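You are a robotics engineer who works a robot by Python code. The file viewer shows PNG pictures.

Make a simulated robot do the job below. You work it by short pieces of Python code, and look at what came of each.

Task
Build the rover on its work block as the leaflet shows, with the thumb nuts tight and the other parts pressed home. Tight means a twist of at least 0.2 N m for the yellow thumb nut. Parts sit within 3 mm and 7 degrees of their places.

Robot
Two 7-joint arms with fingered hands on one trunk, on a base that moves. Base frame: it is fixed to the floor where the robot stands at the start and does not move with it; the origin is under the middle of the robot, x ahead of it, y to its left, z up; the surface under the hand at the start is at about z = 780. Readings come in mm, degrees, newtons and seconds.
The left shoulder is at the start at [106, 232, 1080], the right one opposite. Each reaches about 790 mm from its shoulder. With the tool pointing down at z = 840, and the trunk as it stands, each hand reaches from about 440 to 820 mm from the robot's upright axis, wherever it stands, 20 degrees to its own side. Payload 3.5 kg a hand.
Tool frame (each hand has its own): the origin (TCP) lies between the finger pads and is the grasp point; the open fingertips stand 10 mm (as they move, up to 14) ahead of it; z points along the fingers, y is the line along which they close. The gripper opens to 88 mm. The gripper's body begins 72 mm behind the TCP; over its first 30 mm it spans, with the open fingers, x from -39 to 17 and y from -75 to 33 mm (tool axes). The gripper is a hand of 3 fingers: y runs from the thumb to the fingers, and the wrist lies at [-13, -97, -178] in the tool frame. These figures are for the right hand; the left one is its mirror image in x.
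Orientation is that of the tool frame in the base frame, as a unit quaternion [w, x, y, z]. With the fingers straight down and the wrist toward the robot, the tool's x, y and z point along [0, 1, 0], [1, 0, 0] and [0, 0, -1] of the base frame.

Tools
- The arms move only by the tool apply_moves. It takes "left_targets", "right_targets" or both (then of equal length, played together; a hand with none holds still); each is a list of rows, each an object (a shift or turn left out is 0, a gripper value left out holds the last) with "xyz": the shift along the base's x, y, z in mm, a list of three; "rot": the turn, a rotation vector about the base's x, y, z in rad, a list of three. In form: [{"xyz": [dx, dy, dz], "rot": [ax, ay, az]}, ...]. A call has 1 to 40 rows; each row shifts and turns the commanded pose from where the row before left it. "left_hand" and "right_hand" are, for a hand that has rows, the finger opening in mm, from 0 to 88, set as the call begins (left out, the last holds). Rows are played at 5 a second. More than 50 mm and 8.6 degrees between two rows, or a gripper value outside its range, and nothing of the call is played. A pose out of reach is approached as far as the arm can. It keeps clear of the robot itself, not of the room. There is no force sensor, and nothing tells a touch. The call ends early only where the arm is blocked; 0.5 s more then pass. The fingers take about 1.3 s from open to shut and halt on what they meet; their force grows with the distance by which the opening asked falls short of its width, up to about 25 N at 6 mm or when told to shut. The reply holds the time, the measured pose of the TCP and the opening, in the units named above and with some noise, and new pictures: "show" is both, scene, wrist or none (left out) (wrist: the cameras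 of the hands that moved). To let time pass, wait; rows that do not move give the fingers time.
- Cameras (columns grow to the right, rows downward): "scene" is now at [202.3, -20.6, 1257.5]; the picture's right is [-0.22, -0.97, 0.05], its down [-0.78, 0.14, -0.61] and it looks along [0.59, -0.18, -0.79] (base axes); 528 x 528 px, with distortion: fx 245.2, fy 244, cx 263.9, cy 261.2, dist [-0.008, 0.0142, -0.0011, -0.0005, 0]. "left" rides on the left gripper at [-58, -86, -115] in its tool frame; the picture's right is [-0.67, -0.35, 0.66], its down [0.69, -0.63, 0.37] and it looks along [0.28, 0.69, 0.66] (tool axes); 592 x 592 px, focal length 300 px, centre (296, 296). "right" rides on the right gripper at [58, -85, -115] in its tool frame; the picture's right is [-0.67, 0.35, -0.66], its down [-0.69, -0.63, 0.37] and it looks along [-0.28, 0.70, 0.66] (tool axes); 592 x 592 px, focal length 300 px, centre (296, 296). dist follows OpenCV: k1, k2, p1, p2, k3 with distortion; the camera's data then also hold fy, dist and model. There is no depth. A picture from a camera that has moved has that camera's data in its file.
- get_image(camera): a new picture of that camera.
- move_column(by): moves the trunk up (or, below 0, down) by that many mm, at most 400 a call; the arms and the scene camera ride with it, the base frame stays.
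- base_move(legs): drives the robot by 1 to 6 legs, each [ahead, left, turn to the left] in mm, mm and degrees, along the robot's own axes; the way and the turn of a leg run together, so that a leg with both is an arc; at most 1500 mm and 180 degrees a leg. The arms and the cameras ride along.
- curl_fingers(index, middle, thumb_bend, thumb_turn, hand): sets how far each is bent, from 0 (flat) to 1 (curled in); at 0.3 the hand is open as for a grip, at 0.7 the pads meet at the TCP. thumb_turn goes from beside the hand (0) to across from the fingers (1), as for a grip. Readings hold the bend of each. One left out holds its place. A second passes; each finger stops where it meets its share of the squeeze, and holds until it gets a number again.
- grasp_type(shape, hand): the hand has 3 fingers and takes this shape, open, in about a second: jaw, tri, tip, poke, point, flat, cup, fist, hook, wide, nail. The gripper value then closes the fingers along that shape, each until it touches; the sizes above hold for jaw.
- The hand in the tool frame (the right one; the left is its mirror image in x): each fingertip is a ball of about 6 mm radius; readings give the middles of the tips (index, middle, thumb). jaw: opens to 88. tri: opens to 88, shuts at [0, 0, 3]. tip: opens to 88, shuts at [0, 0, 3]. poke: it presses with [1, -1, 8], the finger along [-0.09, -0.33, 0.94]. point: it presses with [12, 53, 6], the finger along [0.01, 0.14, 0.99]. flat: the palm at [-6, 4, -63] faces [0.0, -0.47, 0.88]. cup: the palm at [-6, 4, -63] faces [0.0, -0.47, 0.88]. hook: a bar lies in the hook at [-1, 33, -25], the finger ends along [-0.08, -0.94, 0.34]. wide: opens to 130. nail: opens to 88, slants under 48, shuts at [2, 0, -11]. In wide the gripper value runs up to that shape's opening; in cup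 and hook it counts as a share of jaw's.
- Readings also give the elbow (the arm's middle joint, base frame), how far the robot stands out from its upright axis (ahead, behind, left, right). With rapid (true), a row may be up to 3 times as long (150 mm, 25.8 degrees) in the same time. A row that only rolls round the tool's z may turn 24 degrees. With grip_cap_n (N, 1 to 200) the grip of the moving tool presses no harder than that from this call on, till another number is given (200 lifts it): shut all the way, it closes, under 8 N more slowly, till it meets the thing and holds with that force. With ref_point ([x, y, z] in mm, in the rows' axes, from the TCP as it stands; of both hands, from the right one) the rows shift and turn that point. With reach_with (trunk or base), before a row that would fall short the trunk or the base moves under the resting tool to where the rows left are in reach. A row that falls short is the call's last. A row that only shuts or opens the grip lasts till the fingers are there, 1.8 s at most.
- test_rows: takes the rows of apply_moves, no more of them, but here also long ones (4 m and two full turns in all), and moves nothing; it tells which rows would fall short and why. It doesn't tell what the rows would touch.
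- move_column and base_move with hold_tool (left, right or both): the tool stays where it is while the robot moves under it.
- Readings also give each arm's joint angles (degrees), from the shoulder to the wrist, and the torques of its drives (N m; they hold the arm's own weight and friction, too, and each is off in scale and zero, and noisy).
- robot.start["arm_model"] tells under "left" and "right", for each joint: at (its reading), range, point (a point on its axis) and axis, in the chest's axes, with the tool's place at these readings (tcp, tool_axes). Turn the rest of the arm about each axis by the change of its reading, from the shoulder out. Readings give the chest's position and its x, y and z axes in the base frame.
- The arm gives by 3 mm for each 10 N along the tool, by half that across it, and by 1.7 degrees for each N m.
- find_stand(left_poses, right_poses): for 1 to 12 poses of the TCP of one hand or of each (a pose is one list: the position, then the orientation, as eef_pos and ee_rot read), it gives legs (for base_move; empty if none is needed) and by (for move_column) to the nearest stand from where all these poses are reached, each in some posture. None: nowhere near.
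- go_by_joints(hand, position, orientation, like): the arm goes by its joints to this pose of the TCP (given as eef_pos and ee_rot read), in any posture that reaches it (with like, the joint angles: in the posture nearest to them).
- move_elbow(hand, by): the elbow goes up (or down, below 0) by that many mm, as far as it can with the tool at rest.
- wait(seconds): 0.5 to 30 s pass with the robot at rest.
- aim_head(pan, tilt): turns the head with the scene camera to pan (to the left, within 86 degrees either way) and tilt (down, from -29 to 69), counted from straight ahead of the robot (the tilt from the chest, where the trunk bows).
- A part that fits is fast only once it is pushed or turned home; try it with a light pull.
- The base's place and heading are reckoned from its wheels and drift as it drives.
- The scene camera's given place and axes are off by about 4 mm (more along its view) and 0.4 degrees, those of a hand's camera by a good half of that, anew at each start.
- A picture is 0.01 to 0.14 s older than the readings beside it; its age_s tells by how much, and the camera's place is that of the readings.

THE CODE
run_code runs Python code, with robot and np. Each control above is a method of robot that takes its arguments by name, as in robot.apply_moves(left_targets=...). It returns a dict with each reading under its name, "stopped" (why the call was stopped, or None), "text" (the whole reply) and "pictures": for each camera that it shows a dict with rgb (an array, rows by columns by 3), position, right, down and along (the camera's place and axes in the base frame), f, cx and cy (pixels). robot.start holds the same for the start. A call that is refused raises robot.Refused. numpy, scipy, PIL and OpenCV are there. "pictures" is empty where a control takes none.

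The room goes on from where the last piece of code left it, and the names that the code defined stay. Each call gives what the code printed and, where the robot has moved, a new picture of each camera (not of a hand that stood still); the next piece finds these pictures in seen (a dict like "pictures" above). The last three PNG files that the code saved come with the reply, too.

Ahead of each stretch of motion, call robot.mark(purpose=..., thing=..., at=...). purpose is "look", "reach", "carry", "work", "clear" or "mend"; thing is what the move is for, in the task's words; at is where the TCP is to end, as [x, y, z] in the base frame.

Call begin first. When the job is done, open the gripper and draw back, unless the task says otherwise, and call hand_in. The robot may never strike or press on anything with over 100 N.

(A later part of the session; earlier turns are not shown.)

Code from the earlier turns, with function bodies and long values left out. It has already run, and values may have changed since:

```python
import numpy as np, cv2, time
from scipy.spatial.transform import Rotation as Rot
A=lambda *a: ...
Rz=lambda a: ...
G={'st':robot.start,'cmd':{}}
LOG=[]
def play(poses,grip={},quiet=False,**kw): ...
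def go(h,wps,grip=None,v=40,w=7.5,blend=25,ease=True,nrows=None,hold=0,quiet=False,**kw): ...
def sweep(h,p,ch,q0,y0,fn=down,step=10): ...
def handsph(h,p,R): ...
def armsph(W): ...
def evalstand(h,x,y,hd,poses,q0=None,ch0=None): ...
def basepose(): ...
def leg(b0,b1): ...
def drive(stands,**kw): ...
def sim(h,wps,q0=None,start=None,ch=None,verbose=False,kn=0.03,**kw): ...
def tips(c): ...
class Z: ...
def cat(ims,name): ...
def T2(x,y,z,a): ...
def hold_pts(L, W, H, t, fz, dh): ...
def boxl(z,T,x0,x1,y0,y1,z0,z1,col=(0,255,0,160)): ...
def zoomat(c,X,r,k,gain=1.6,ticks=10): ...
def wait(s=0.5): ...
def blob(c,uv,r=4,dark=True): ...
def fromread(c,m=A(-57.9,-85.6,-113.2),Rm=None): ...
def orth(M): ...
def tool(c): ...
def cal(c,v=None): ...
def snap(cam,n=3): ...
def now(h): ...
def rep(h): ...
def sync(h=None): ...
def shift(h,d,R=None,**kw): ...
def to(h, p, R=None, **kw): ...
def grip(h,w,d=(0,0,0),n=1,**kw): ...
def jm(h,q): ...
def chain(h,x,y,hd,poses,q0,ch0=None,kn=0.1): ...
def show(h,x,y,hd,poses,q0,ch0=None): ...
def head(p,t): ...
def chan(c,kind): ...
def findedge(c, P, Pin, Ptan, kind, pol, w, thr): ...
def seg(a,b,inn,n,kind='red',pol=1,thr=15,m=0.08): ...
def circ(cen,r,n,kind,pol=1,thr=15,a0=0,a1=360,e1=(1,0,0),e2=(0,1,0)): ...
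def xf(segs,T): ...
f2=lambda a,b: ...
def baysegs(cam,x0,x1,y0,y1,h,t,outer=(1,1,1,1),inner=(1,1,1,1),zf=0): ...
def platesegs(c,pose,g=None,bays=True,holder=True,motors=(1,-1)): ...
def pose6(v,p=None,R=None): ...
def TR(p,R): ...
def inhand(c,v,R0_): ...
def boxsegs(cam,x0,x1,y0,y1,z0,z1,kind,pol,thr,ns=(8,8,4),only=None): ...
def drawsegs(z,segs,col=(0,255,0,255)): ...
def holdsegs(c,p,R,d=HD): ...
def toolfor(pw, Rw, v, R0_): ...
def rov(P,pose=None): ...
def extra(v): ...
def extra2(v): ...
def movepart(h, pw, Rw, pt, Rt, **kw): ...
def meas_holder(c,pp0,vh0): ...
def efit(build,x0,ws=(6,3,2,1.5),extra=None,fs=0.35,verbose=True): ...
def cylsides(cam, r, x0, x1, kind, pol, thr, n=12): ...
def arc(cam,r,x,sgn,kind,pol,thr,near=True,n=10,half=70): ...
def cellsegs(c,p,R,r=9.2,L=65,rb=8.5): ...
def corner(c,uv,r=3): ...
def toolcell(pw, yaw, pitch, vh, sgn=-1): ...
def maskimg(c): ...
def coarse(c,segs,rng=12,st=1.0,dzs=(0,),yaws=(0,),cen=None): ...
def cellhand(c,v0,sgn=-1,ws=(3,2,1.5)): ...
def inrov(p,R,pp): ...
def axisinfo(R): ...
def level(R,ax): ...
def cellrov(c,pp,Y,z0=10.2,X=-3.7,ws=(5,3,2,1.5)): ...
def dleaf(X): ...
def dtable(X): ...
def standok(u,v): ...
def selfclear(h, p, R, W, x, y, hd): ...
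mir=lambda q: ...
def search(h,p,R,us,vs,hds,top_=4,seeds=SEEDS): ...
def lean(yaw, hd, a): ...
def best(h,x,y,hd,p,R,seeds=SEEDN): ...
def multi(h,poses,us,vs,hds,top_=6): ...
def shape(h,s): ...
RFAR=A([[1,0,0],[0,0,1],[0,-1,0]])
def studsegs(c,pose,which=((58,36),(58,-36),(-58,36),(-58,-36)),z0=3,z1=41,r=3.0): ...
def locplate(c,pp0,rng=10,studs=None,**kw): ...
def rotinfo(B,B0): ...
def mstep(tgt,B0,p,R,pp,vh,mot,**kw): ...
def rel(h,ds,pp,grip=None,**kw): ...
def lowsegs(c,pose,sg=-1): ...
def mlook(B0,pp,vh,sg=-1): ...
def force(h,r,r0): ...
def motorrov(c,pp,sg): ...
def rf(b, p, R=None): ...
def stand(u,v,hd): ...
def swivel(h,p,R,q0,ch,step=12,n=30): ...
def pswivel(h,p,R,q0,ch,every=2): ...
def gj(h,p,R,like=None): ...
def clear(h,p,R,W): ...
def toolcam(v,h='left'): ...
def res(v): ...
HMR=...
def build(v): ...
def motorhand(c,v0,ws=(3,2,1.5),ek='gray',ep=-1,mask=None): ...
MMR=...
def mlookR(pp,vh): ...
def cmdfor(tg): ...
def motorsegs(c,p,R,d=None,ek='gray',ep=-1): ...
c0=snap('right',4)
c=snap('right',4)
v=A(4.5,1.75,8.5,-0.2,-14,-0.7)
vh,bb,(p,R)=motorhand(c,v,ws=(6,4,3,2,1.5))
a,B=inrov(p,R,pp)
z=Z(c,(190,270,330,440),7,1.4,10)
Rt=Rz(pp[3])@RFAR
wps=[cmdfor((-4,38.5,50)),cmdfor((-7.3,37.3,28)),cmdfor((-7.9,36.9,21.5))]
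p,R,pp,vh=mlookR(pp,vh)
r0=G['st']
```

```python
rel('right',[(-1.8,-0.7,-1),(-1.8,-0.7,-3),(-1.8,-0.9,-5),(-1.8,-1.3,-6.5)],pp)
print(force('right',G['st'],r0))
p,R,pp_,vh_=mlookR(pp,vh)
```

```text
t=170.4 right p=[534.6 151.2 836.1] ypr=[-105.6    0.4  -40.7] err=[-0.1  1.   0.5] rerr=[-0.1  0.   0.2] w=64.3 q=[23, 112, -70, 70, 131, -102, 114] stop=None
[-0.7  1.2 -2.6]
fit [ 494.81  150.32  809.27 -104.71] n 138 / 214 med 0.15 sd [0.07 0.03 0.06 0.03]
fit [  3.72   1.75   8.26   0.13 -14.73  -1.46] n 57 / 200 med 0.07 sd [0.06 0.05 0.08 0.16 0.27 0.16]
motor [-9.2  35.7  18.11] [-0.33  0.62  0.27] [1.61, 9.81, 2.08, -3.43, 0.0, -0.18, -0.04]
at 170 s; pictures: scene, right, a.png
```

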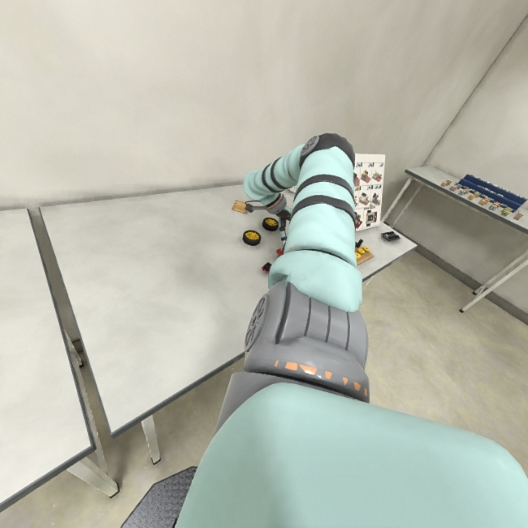

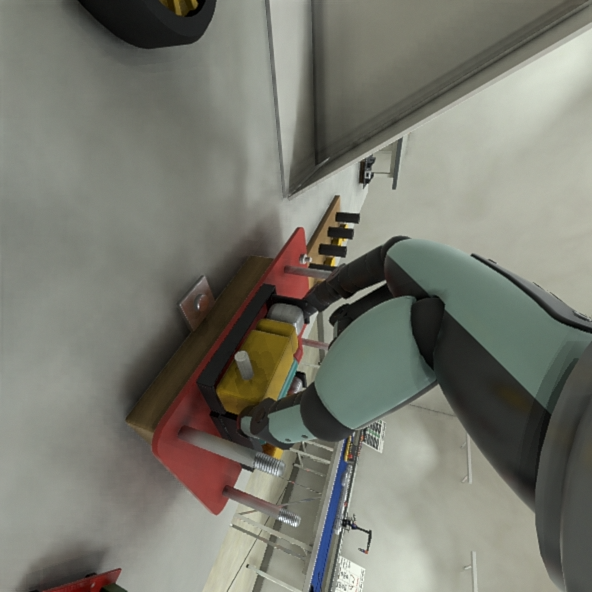

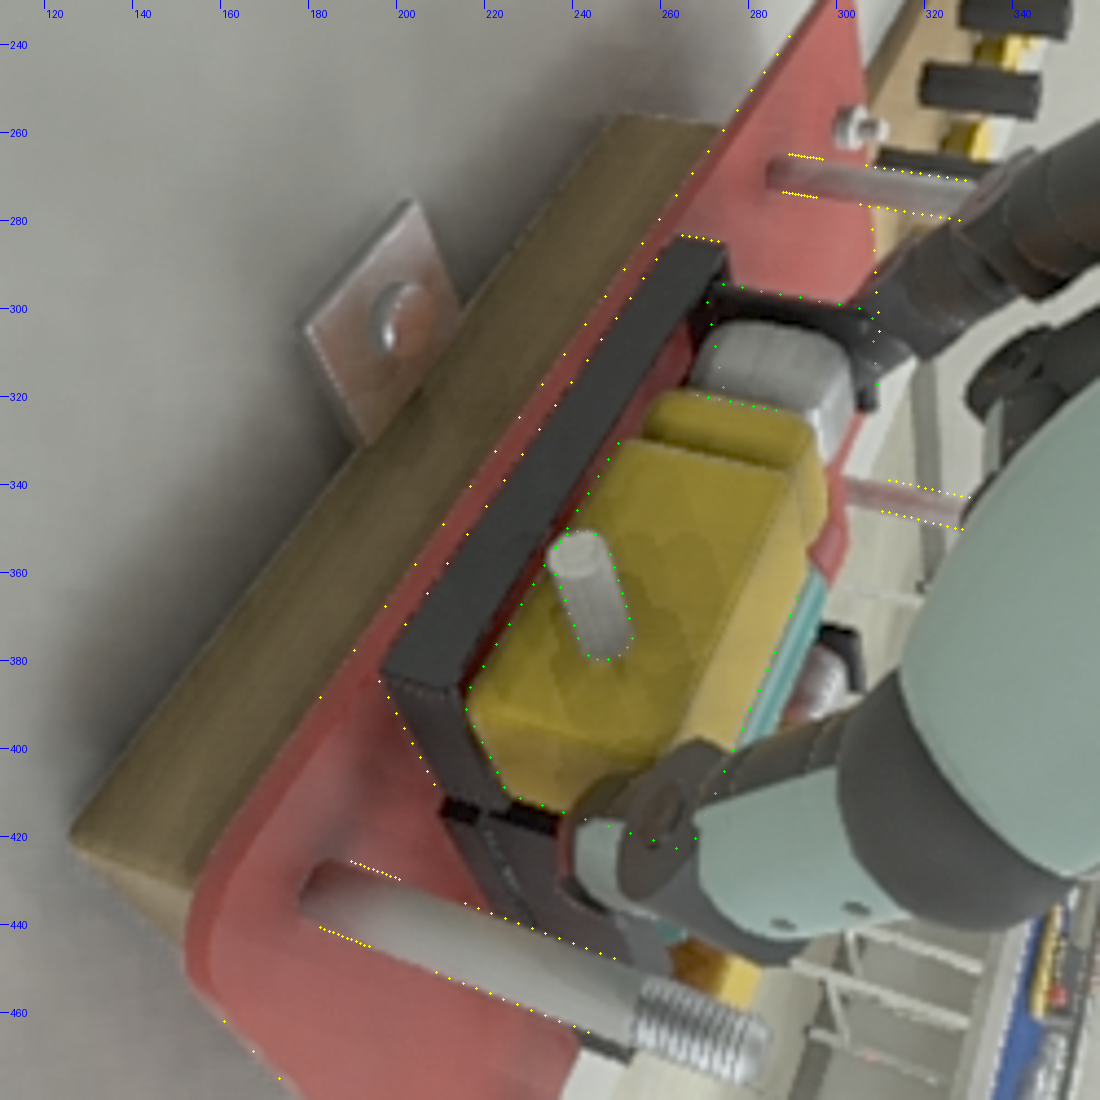

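```python
rel('right',[(0,0,3.3),(0.9,1.0,3.3)],pp)
print(force('right',G['st'],r0))
p,R,pp,vh=mlookR(pp,vh)
```

```text
t=171.2 right p=[538.  149.9 839.7] ypr=[-105.7    0.4  -40.6] err=[2.6 0.8 0.8] rerr=[-0.2 -0.1  0.1] w=64.3 q=[23, 112, -69, 69, 132, -103, 114] stop=None
[-0.3 -0.2 -0.6]
fit [ 496.44  150.09  810.75 -104.81] n 141 / 214 med 0.17 sd [0.07 0.02 0.06 0.03]
fit [  4.03   1.74   8.56  -0.09 -14.62  -1.14] n 65 / 200 med 0.22 sd [0.05 0.05 0.08 0.15 0.26 0.15]
motor [-8.67 37.75 19.8 ] [-0.07  0.17  0.21] [1.62, 10.87, 2.23, -3.85, -0.54, -0.46, -0.02]
at 171 s; pictures: scene, a.png
```

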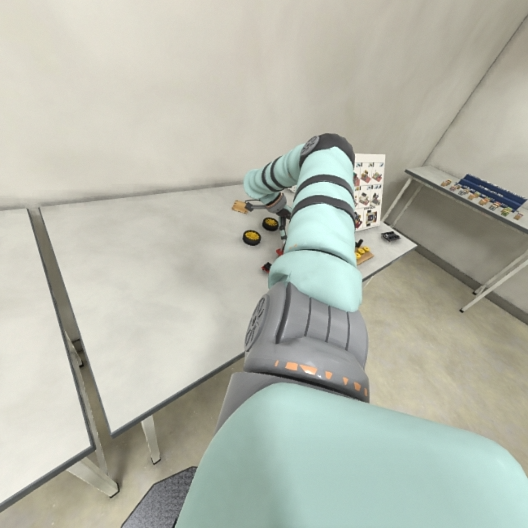

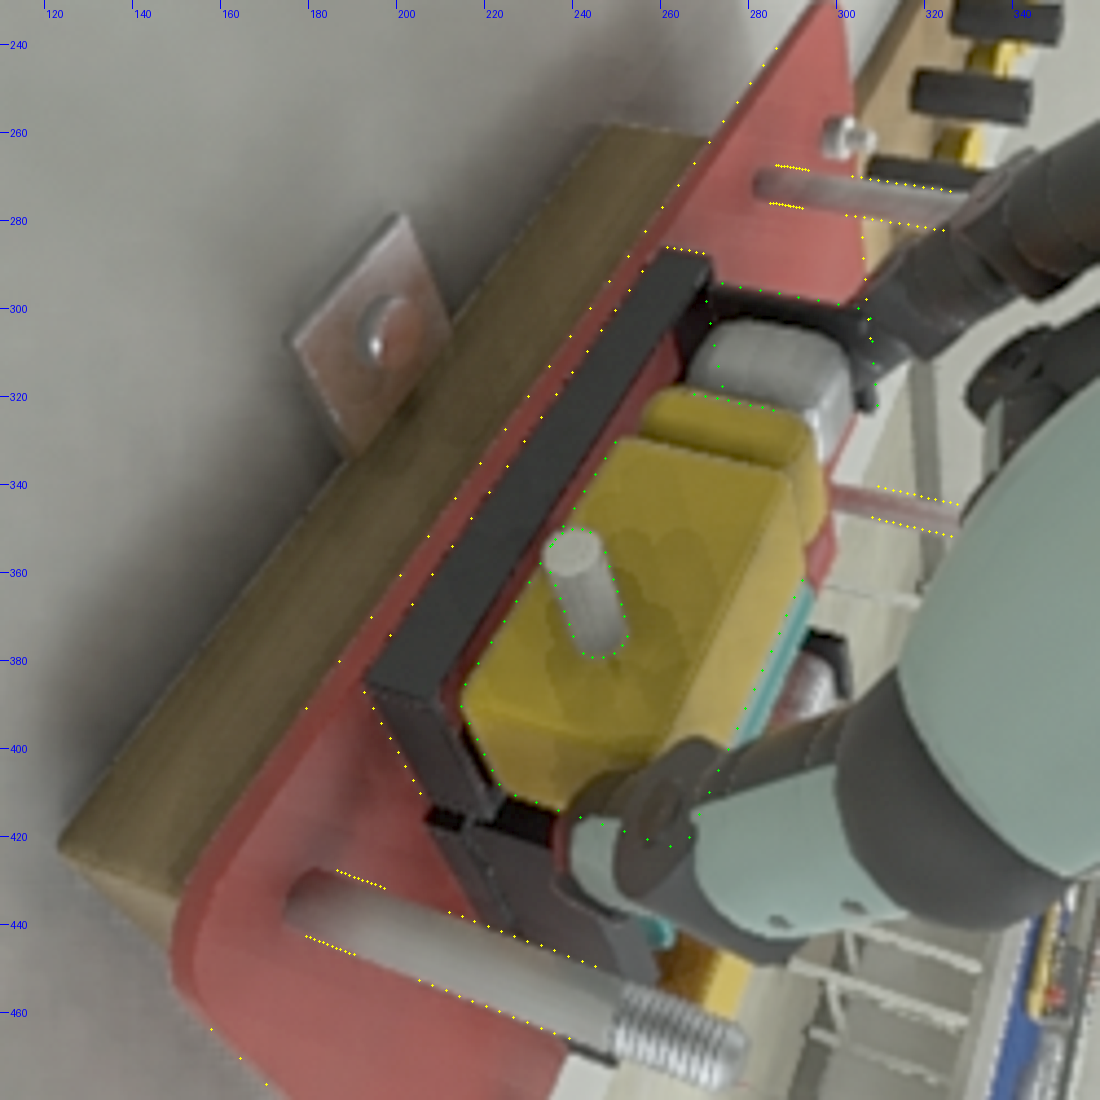

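```python
rel('right',[(0.7,-0.2,-1.5),(0.7,-0.2,-3.5),(0.7,-0.3,-5.5)],pp)
print(force('right',G['st'],r0))
p,R,pp_,vh_=mlookR(pp,vh)
```

```text
t=172.1 right p=[535.1 149.1 835.9] ypr=[-105.6    0.6  -40.7] err=[0.  0.6 2.5] rerr=[-0.3  0.   0.2] w=64.0 q=[23, 112, -69, 69, 131, -102, 114] stop=None
[ 1.3  2.1 -3.4]
fit [ 495.13  149.5   810.44 -104.83] n 145 / 214 med 0.21 sd [0.08 0.02 0.06 0.03]
fit [ 3.82  1.78  7.15  0.25 -9.47 -1.34] n 70 / 200 med 0.08 sd [0.05 0.05 0.08 0.13 0.19 0.13]
motor [-8.01 36.92 17.54] [4.96 0.38 0.18] [2.59, 9.83, 2.74, -2.89, 0.27, 0.27, 0.06]
at 172 s; pictures: scene, right, a.png
```

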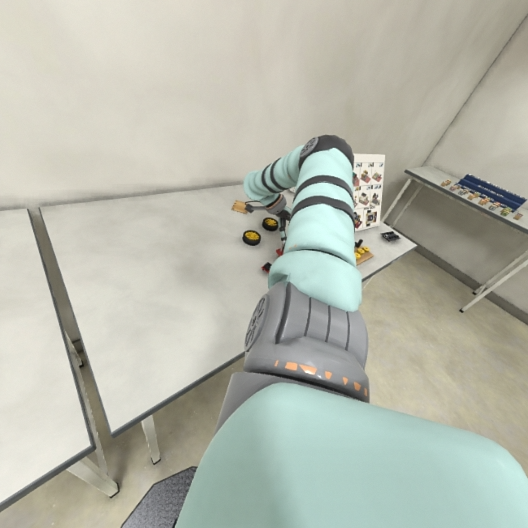

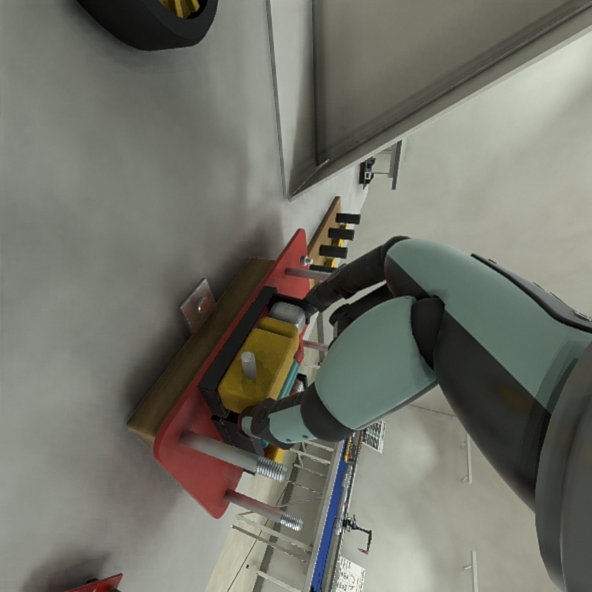

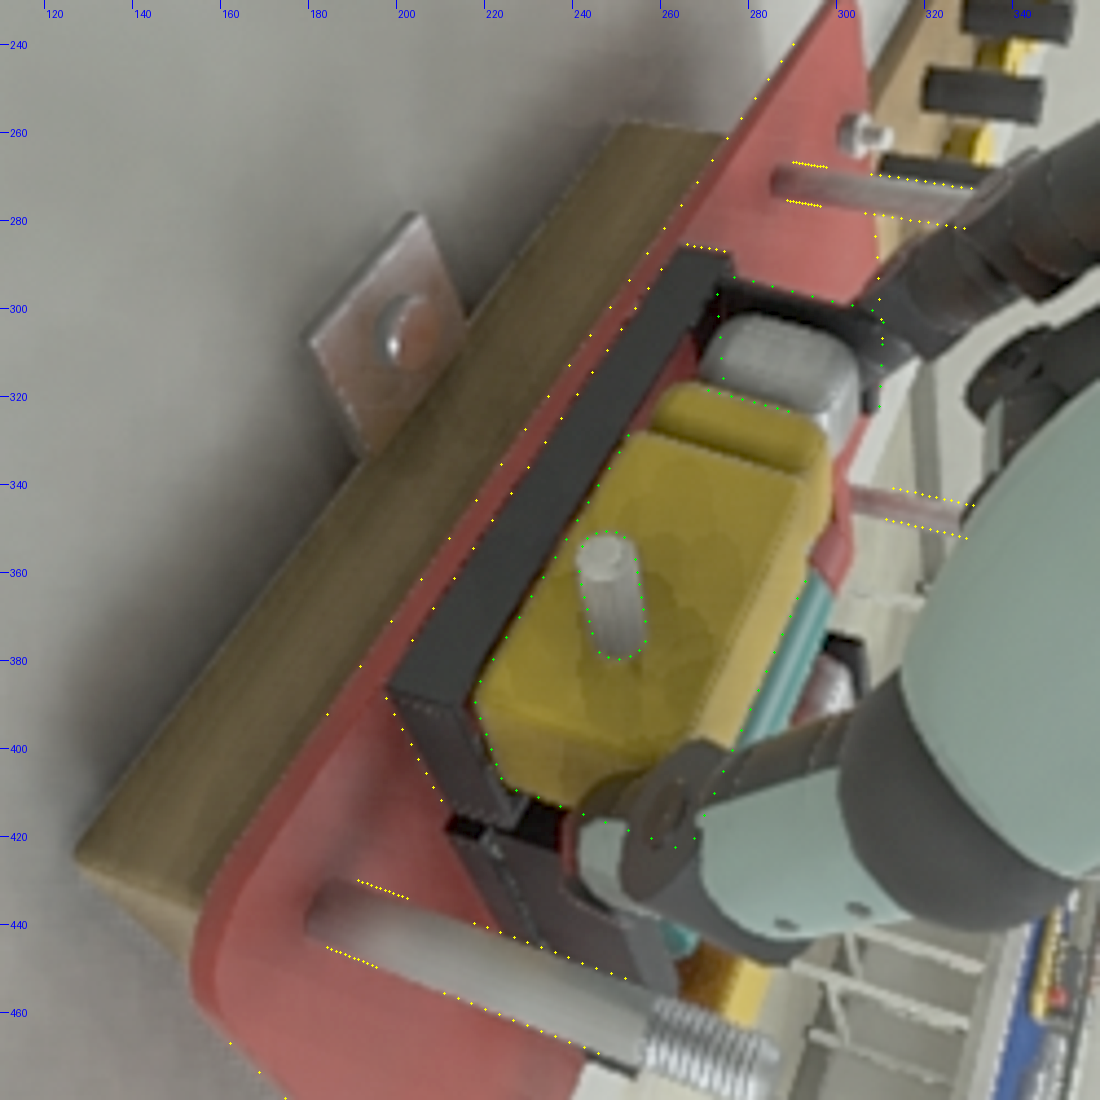

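```python
rel('right',[(0,-0.8,1.5),(0,-1.6,1.5),(0,-1.6,0.5),(0,-1.2,-1)],pp)
print(force('right',G['st'],r0))
c=snap('right',3);c['mask']=MMR
pp2=efit(lambda v:[(c,lowsegs(c,v,1))],pp,ws=(4,3,2,1.5))
z=Z(c,(110,230,360,480),4.4,1.6,20);drawsegs(z,motorsegs(c,rov((-7.9,36.65,11),pp2),Rz(pp2[3])@RFAR));z.save('a.png')
```

```text
t=173.3 right p=[534.5 150.  835.1] ypr=[-105.6    0.5  -40.7] err=[0.6 1.2 2.7] rerr=[-0.3 -0.   0.1] w=61.9 q=[23, 112, -70, 69, 131, -102, 114] stop=None
[ 2.1  2.  -5.1]
fit [ 495.26  150.17  810.15 -104.86] n 137 / 214 med 0.16 sd [0.07 0.03 0.06 0.03]
at 173 s; pictures: scene, a.png
```

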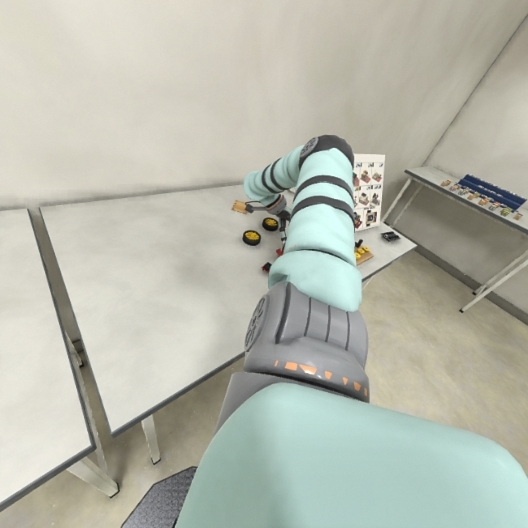

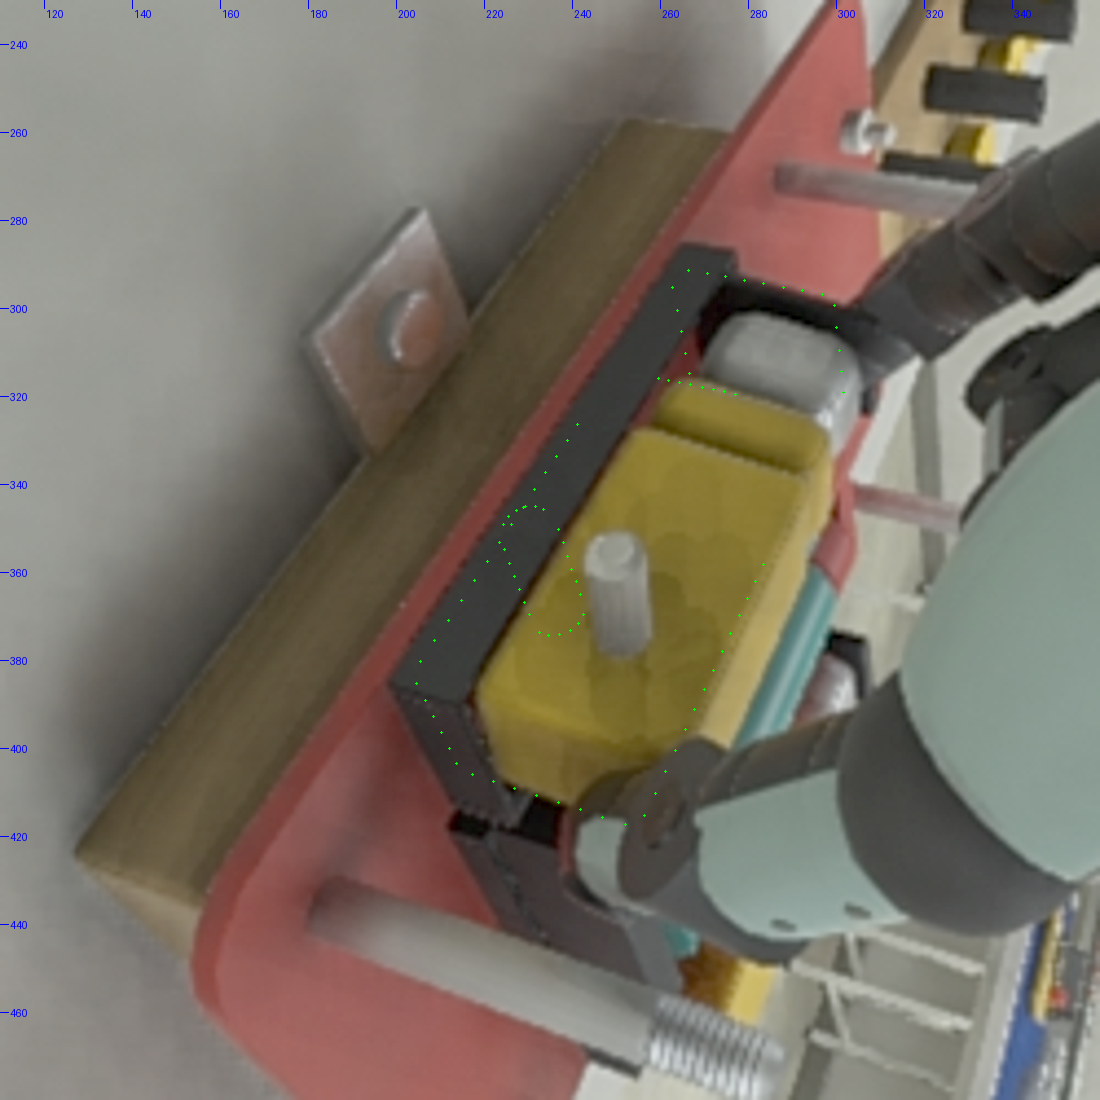

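```python
v=vh_.copy();v[4]+=2
vh,bb,(p,R)=motorhand(c,v,ws=(4,3,2,1.5));a,B=inrov(p,R,pp2);print('motor',a,rotinfo(B,RFAR));pp=pp2
pc,Rc=G['cmd']['right']
ax=Rz(pp[3])@A(1,0,0);Dr=Rot.from_rotvec(ax*np.radians(-4.5)).as_matrix()
pn,Rn=now('right')
pnew=pc+(Dr@(pn-p)-(pn-p))+Rz(pp[3])@A(0,0.3,4.5)
play({'right':[(pc+A(0,0,3),Rc),(pnew,Dr@Rc),(pnew,Dr@Rc)]})
print(force('right',G['st'],r0))
p,R,pp,vh=mlookR(pp,vh)
```

```text
fit [ 3.97  1.77  6.72  0.41 -7.46 -1.14] n 69 / 200 med 0.08 sd [0.05 0.05 0.08 0.13 0.2  0.14]
motor [-8.05 36.57 17.24] [ 6.99  0.38 -0.05]
t=174.0 right p=[535.7 150.1 837.2] ypr=[-105.7    0.3  -45.1] err=[1.  1.5 0.4] rerr=[-0.  -0.2  0.1] w=62.3 q=[24, 109, -68, 65, 132, -110, 114] stop=None
[ 0.9  0.4 -1.4]
fit [ 494.79  150.72  809.76 -104.95] n 133 / 214 med 0.22 sd [0.08 0.03 0.06 0.04]
fit [  4.76   1.77   7.55   0.36 -10.67  -0.12] n 70 / 200 med 0.16 sd [0.05 0.05 0.08 0.13 0.2  0.14]
motor [-8.13 37.72 18.73] [-0.62 -0.14 -0.66] [2.42, 10.6, 2.55, -3.35, -0.38, -0.19, 0.05]
at 174 s; pictures: scene, right, a.png
```

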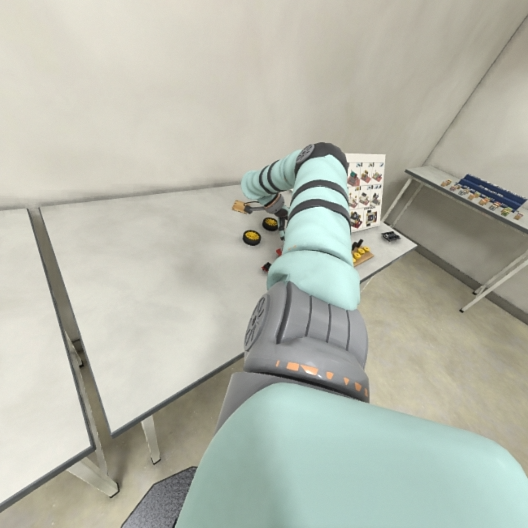

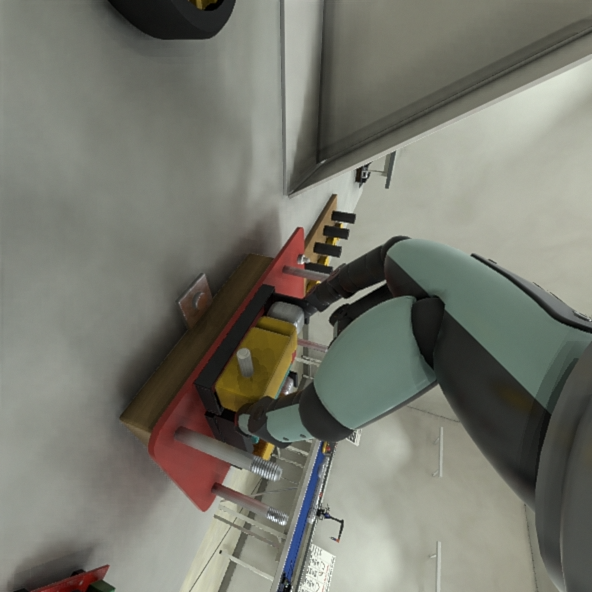

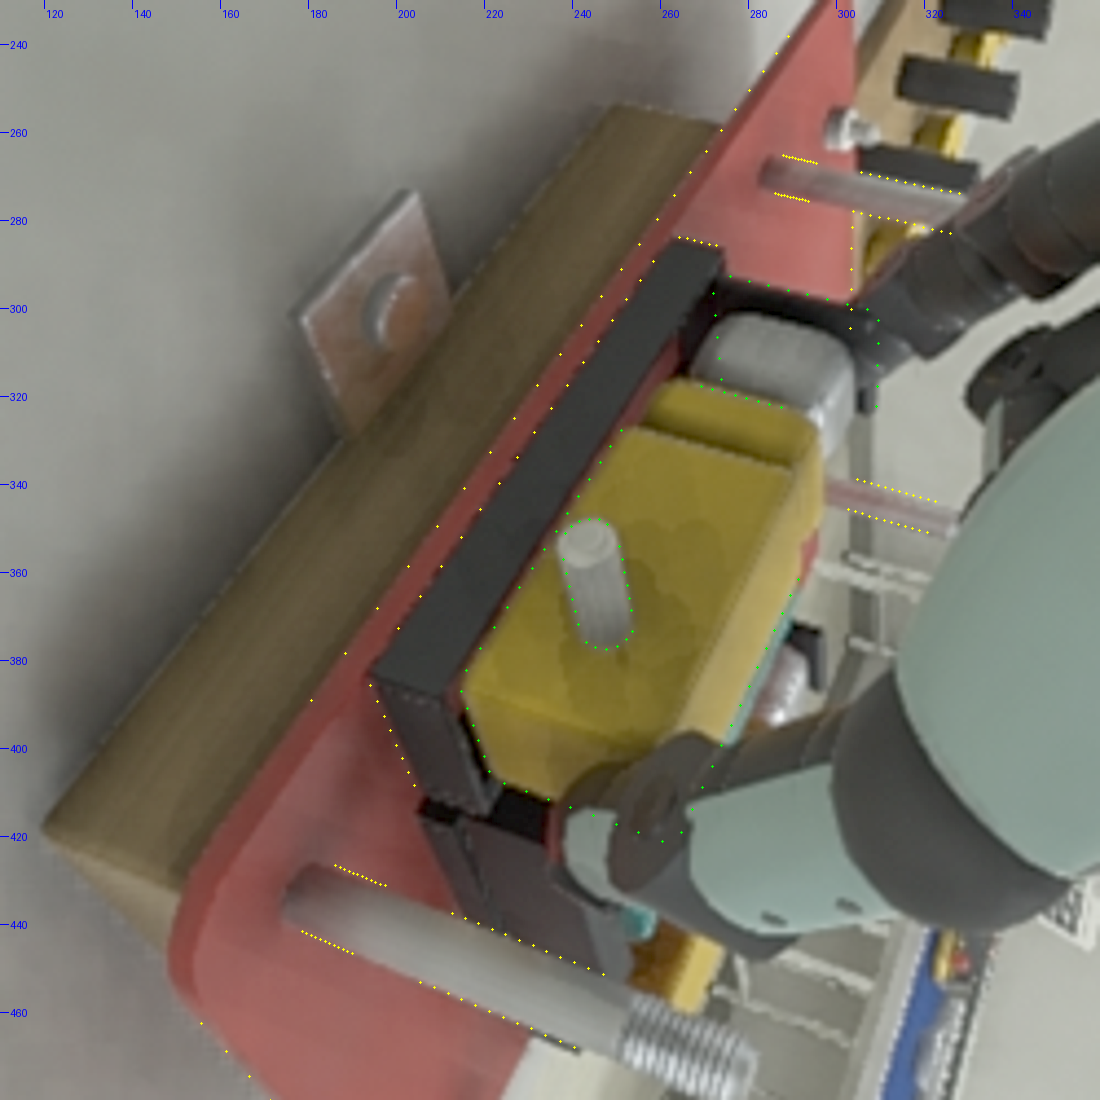

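```python
rel('right',[(0,0,1.2),(0.1,-1.1,1.2),(0.1,-1.1,0.2)],pp)
print(force('right',G['st'],r0))
p,R,pp,vh=mlookR(pp,vh)
```

```text
t=174.6 right p=[533.3 149.1 837.8] ypr=[-105.5    0.4  -45.1] err=[-0.3  0.4  0.9] rerr=[-0.1 -0.1  0.3] w=62.4 q=[24, 109, -68, 65, 132, -109, 114] stop=None
[-0.3  0.2  0.4]
fit [ 494.22  149.64  810.2  -104.84] n 138 / 214 med 0.21 sd [0.07 0.03 0.05 0.04]
fit [  5.43   1.76   7.94   0.55 -12.53   0.98] n 53 / 200 med 0.06 sd [0.06 0.05 0.08 0.15 0.23 0.15]
motor [-7.72 36.11 18.18] [-2.55 -0.97 -1.44] [1.81, 10.95, 2.28, -4.1, -0.52, -0.65, 0.01]
at 175 s; pictures: scene, a.png
```

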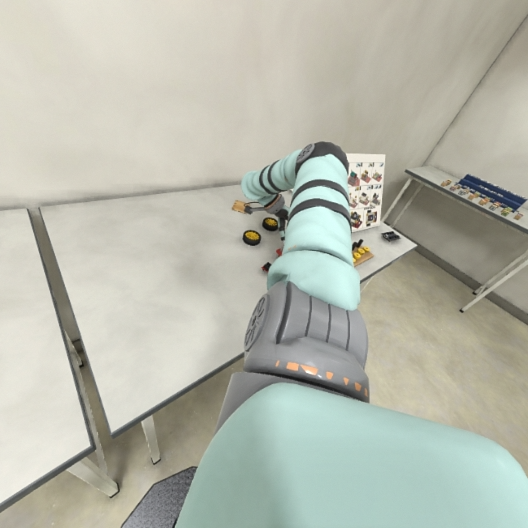

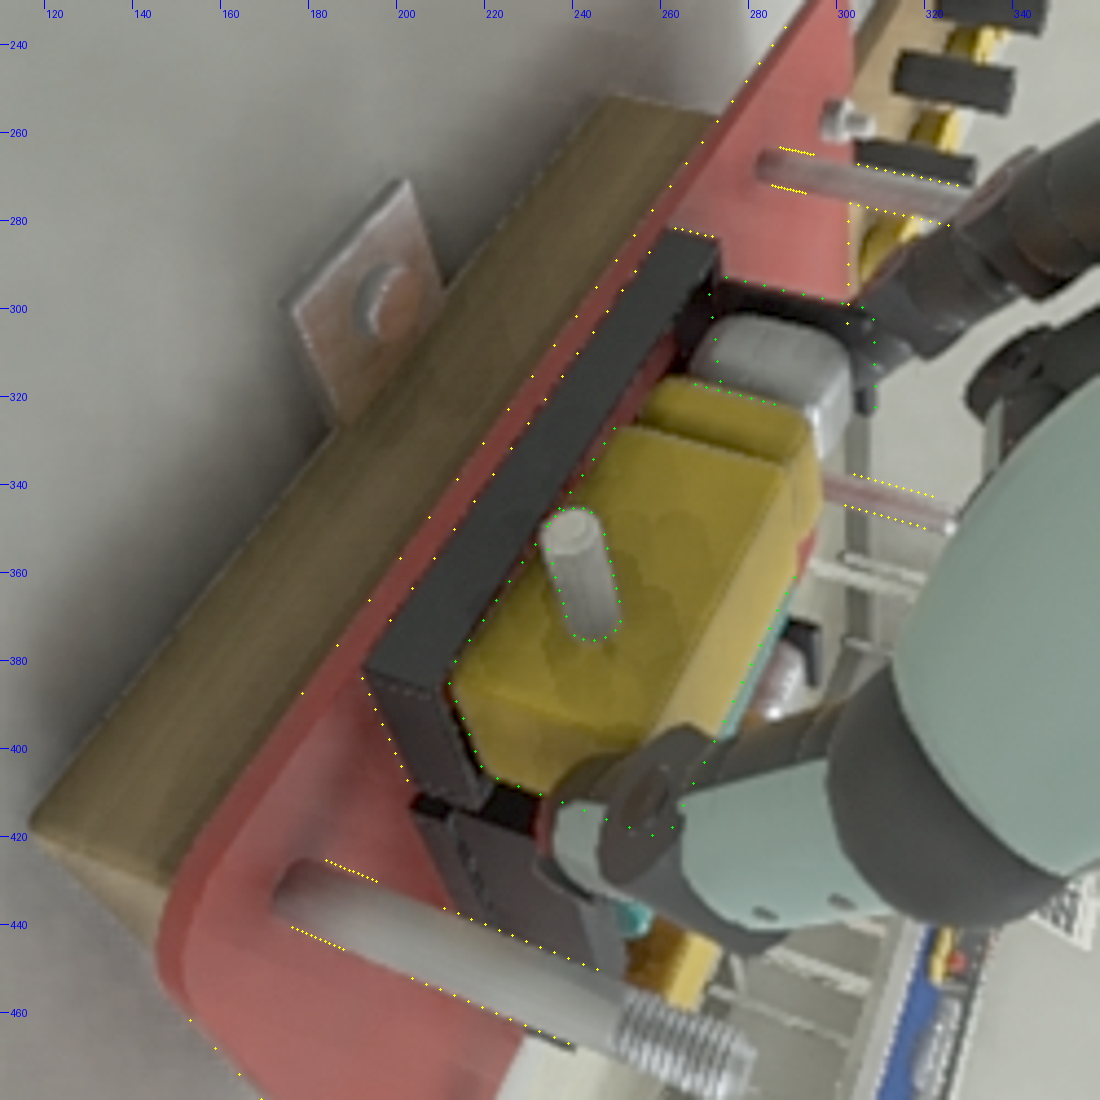

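```python
pn,Rn=now('right');Rt=Rz(pp[3])@Rot.from_rotvec(np.radians([-1.0,0,0.1])).as_matrix()@RFAR;D=Rt@R.T
pc,Rc=G['cmd']['right']
play({'right':[cmdfor((-7.8,36.8,18.2)),cmdfor((-7.8,37.1,17.2)),cmdfor((-7.8,37.2,15.5))]})
print(force('right',G['st'],r0))
p,R,pp_,vh_=mlookR(pp,vh)
```

```text
t=175.5 right p=[534.5 149.4 835.8] ypr=[-104.    -0.6  -43.7] err=[0.1 0.9 1.4] rerr=[-0.   0.   0.2] w=62.2 q=[23, 110, -69, 67, 131, -105, 111] stop=None
[ 0.8  1.  -0.3]
fit [ 494.56  149.71  810.85 -104.66] n 134 / 214 med 0.21 sd [0.08 0.03 0.06 0.04]
fit [  5.02   1.77   7.95   0.68 -14.05   1.1 ] n 46 / 200 med 0.04 sd [0.06 0.05 0.09 0.19 0.28 0.18]
motor [-8.12 36.87 15.69] [-2.69  0.07 -0.32] [2.15, 10.93, 2.64, -3.81, -0.26, -0.32, 0.02]
at 176 s; pictures: scene, a.png
```

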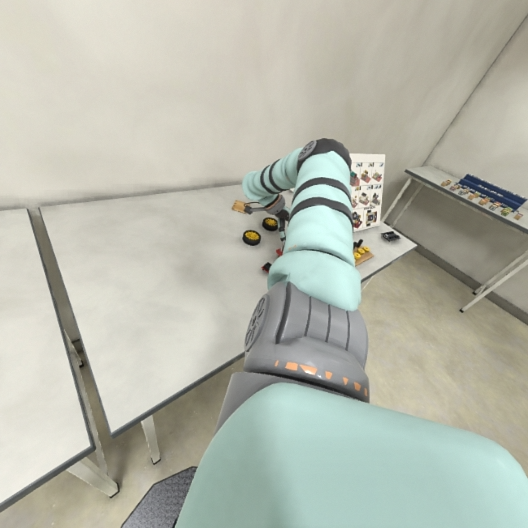

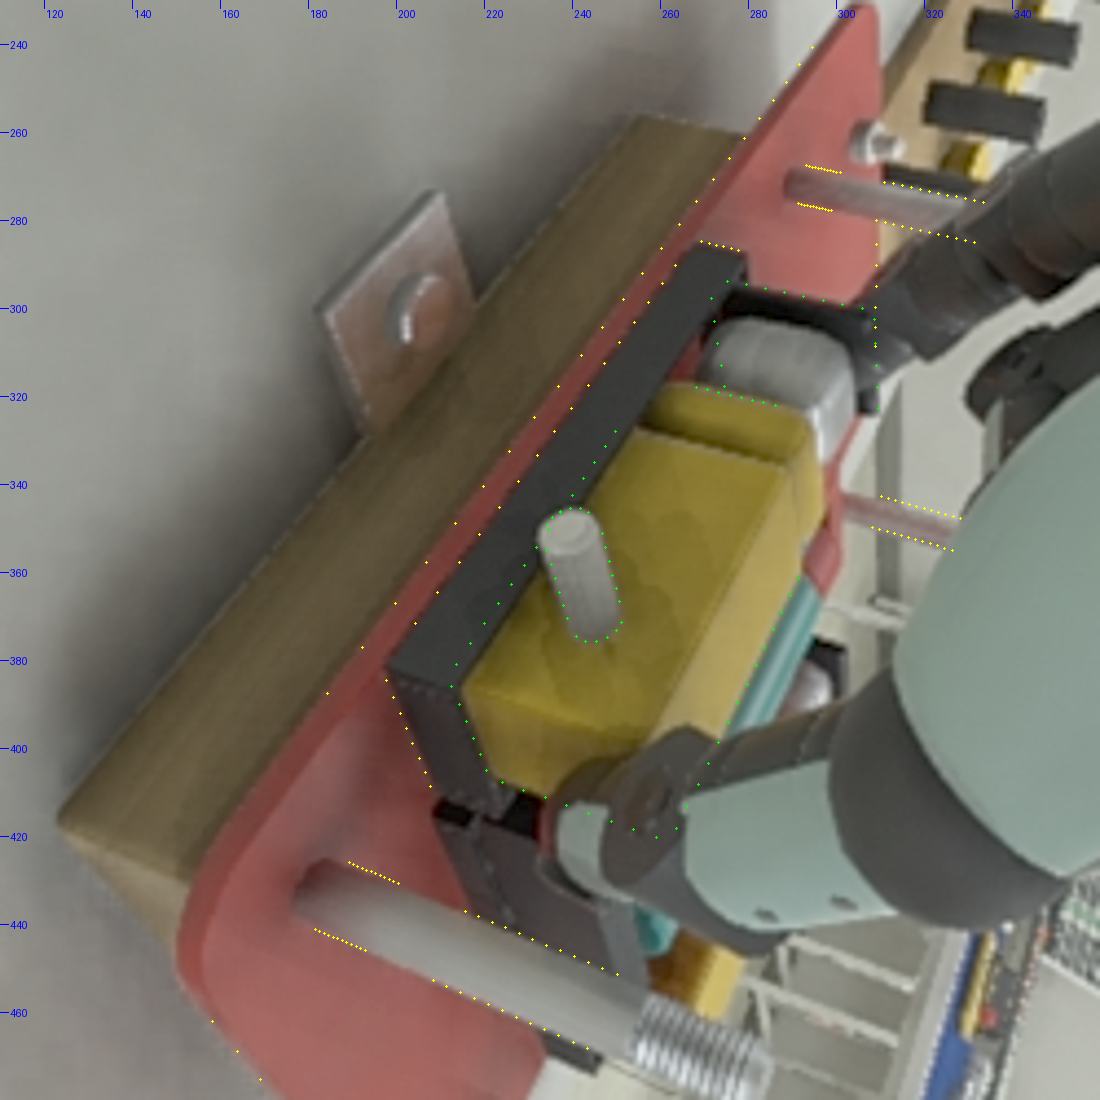

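```python
robot.mark(purpose='work',thing='motor',at=[535,150,830])
rel('right',[(0,-0.4,-3.5),(0,-0.6,-7),(0,-0.6,-10),(0,-0.6,-10)],pp)
print(force('right',G['st'],r0))
rel('right',[(0,0,4.5)],pp,quiet=True)
robot.mark(purpose='clear',thing='motor',at=[545,147,900])
r=robot.curl_fingers(index=0.28,hand='right');G['st']=r;LOG.append(r);print(r['right_fingertips'],r['right_bend'])
c=snap('right',3);c['mask']=MMR
pp2=efit(lambda v:[(c,lowsegs(c,v,1))],pp,ws=(4,3,2,1.5))
z=Z(c,(110,230,360,480),4.4,1.6,20);drawsegs(z,motorsegs(c,rov((-7.9,36.65,11),pp2),Rz(pp2[3])@RFAR));z.save('a.png')
```

```text
t=176.4 right p=[535.  149.3 827.7] ypr=[-104.    -0.6  -43.6] err=[1.2 0.6 3.3] rerr=[-0.1 -0.1  0.2] w=62.2 q=[23, 110, -69, 67, 131, -104, 112] stop=None
[-1.7  3.7 -5.7]
[[-0.9, 47.6, 2.3], [-6.9, -1.5, -48.8], [-0.3, -36.7, 2.1]] [0.33, 1.0, 0.41, 1.0]
fit [ 494.8   150.28  810.9  -106.08] n 84 / 214 med 0.26 sd [0.09 0.03 0.07 0.05]
at 178 s; pictures: scene, right, a.png
```

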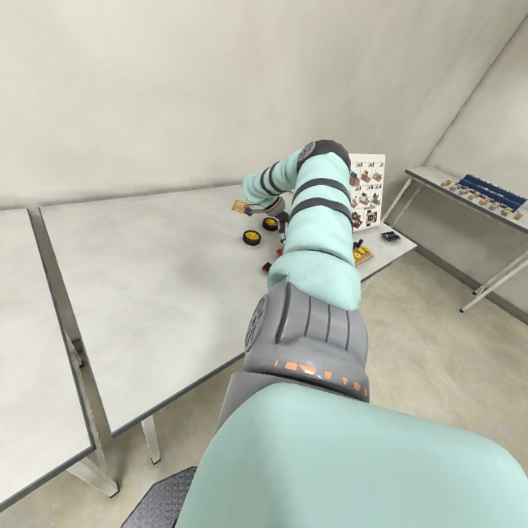

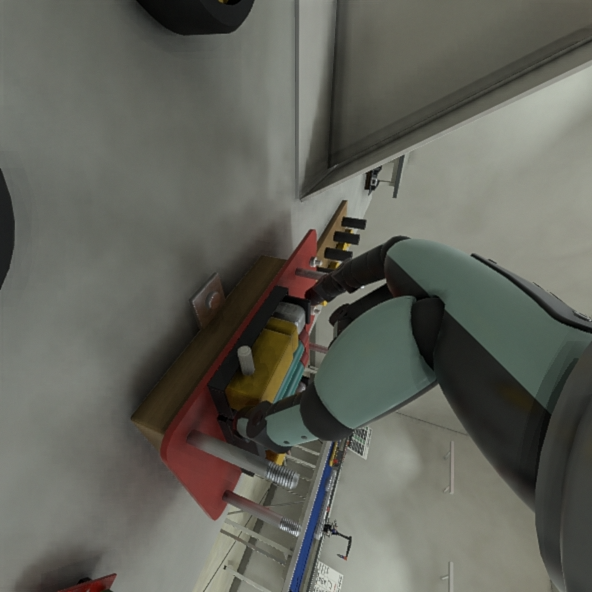

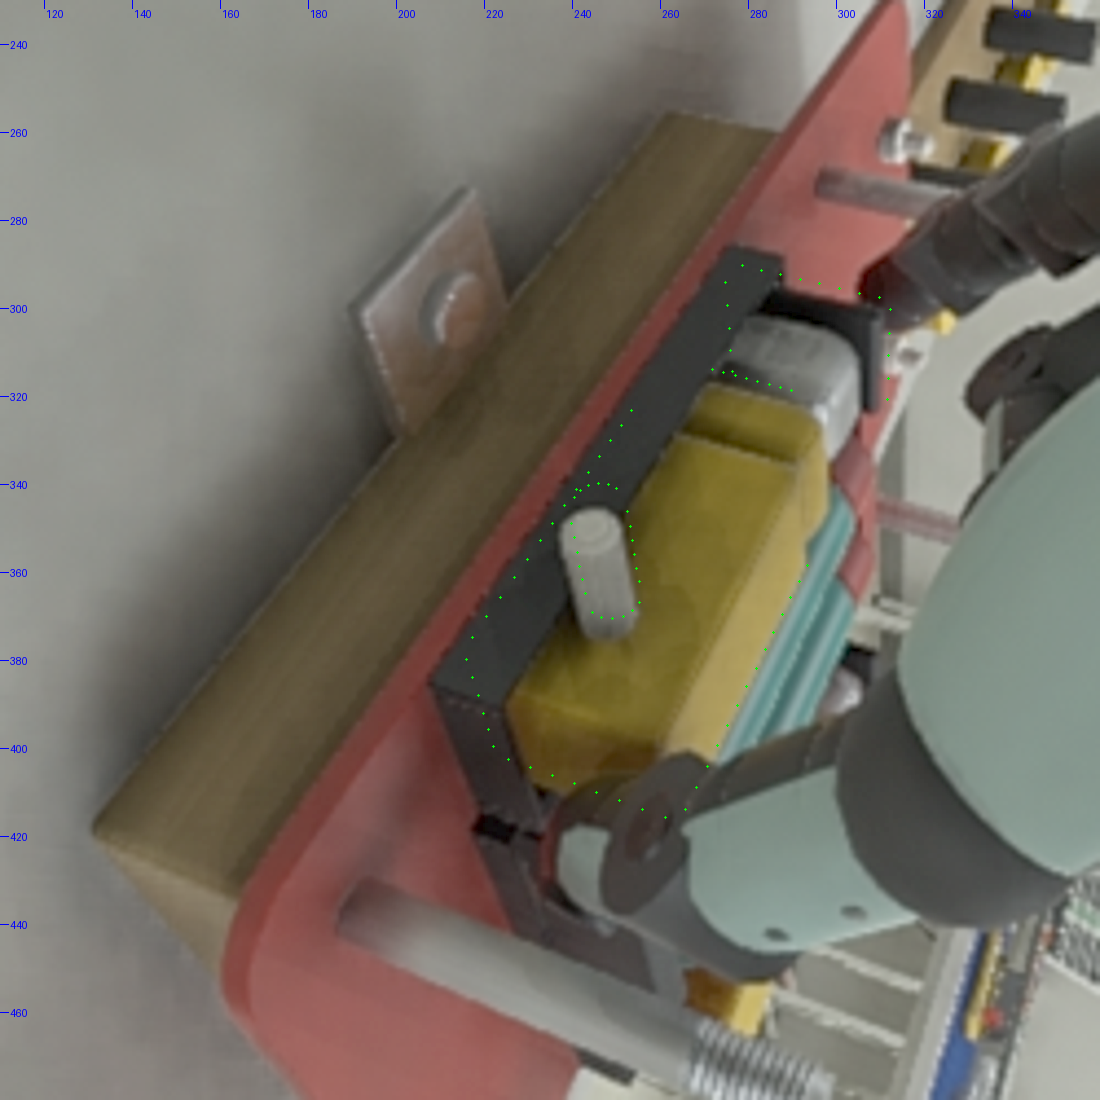

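```python
pc,Rc=G['cmd']['right']
go('right',[(pc+Rz(pp[3])@A(-1.5,1,2),Rc),(pc+Rz(pp[3])@A(-1.5,8,16),Rc),(pc+Rz(pp[3])@A(2,14,68),Rc)],v=16,blend=2)
c=snap('right',4);c['mask']=[HMR] if np.ndim(HMR[0])==1 else HMR
pp3=locplate(c,pp,3,{},holder=False,motors=())
z=Z(c,(0,190,330,500),3.4,1.4,50);drawsegs(z,G['segs'](pp3),'yellow');drawsegs(z,motorsegs(c,rov((-7.9,36.65,11),pp3),Rz(pp3[3])@RFAR));z.save('a.png')
CF1=c;ppF1=pp3
zs=[zoomat(c,rov((87,s*25.3,4),pp3),16,16,1.3,5).im for s in (1,-1)];cat(zs,'b.png')
```

```text
t=180.2 right p=[548.3 143.  898.1] ypr=[-104.    -0.8  -43.7] err=[ 1.5 -0.1  1.3] rerr=[0.1 0.  0.3] w=69.9 q=[25, 115, -66, 64, 135, -114, 109] stop=None
fit [ 493.77  149.79  812.02 -104.19] n 147 / 204 med 0.24 sd [0.11 0.02 0.09 0.03]
at 180 s; pictures: scene, right, a.png, b.png
```

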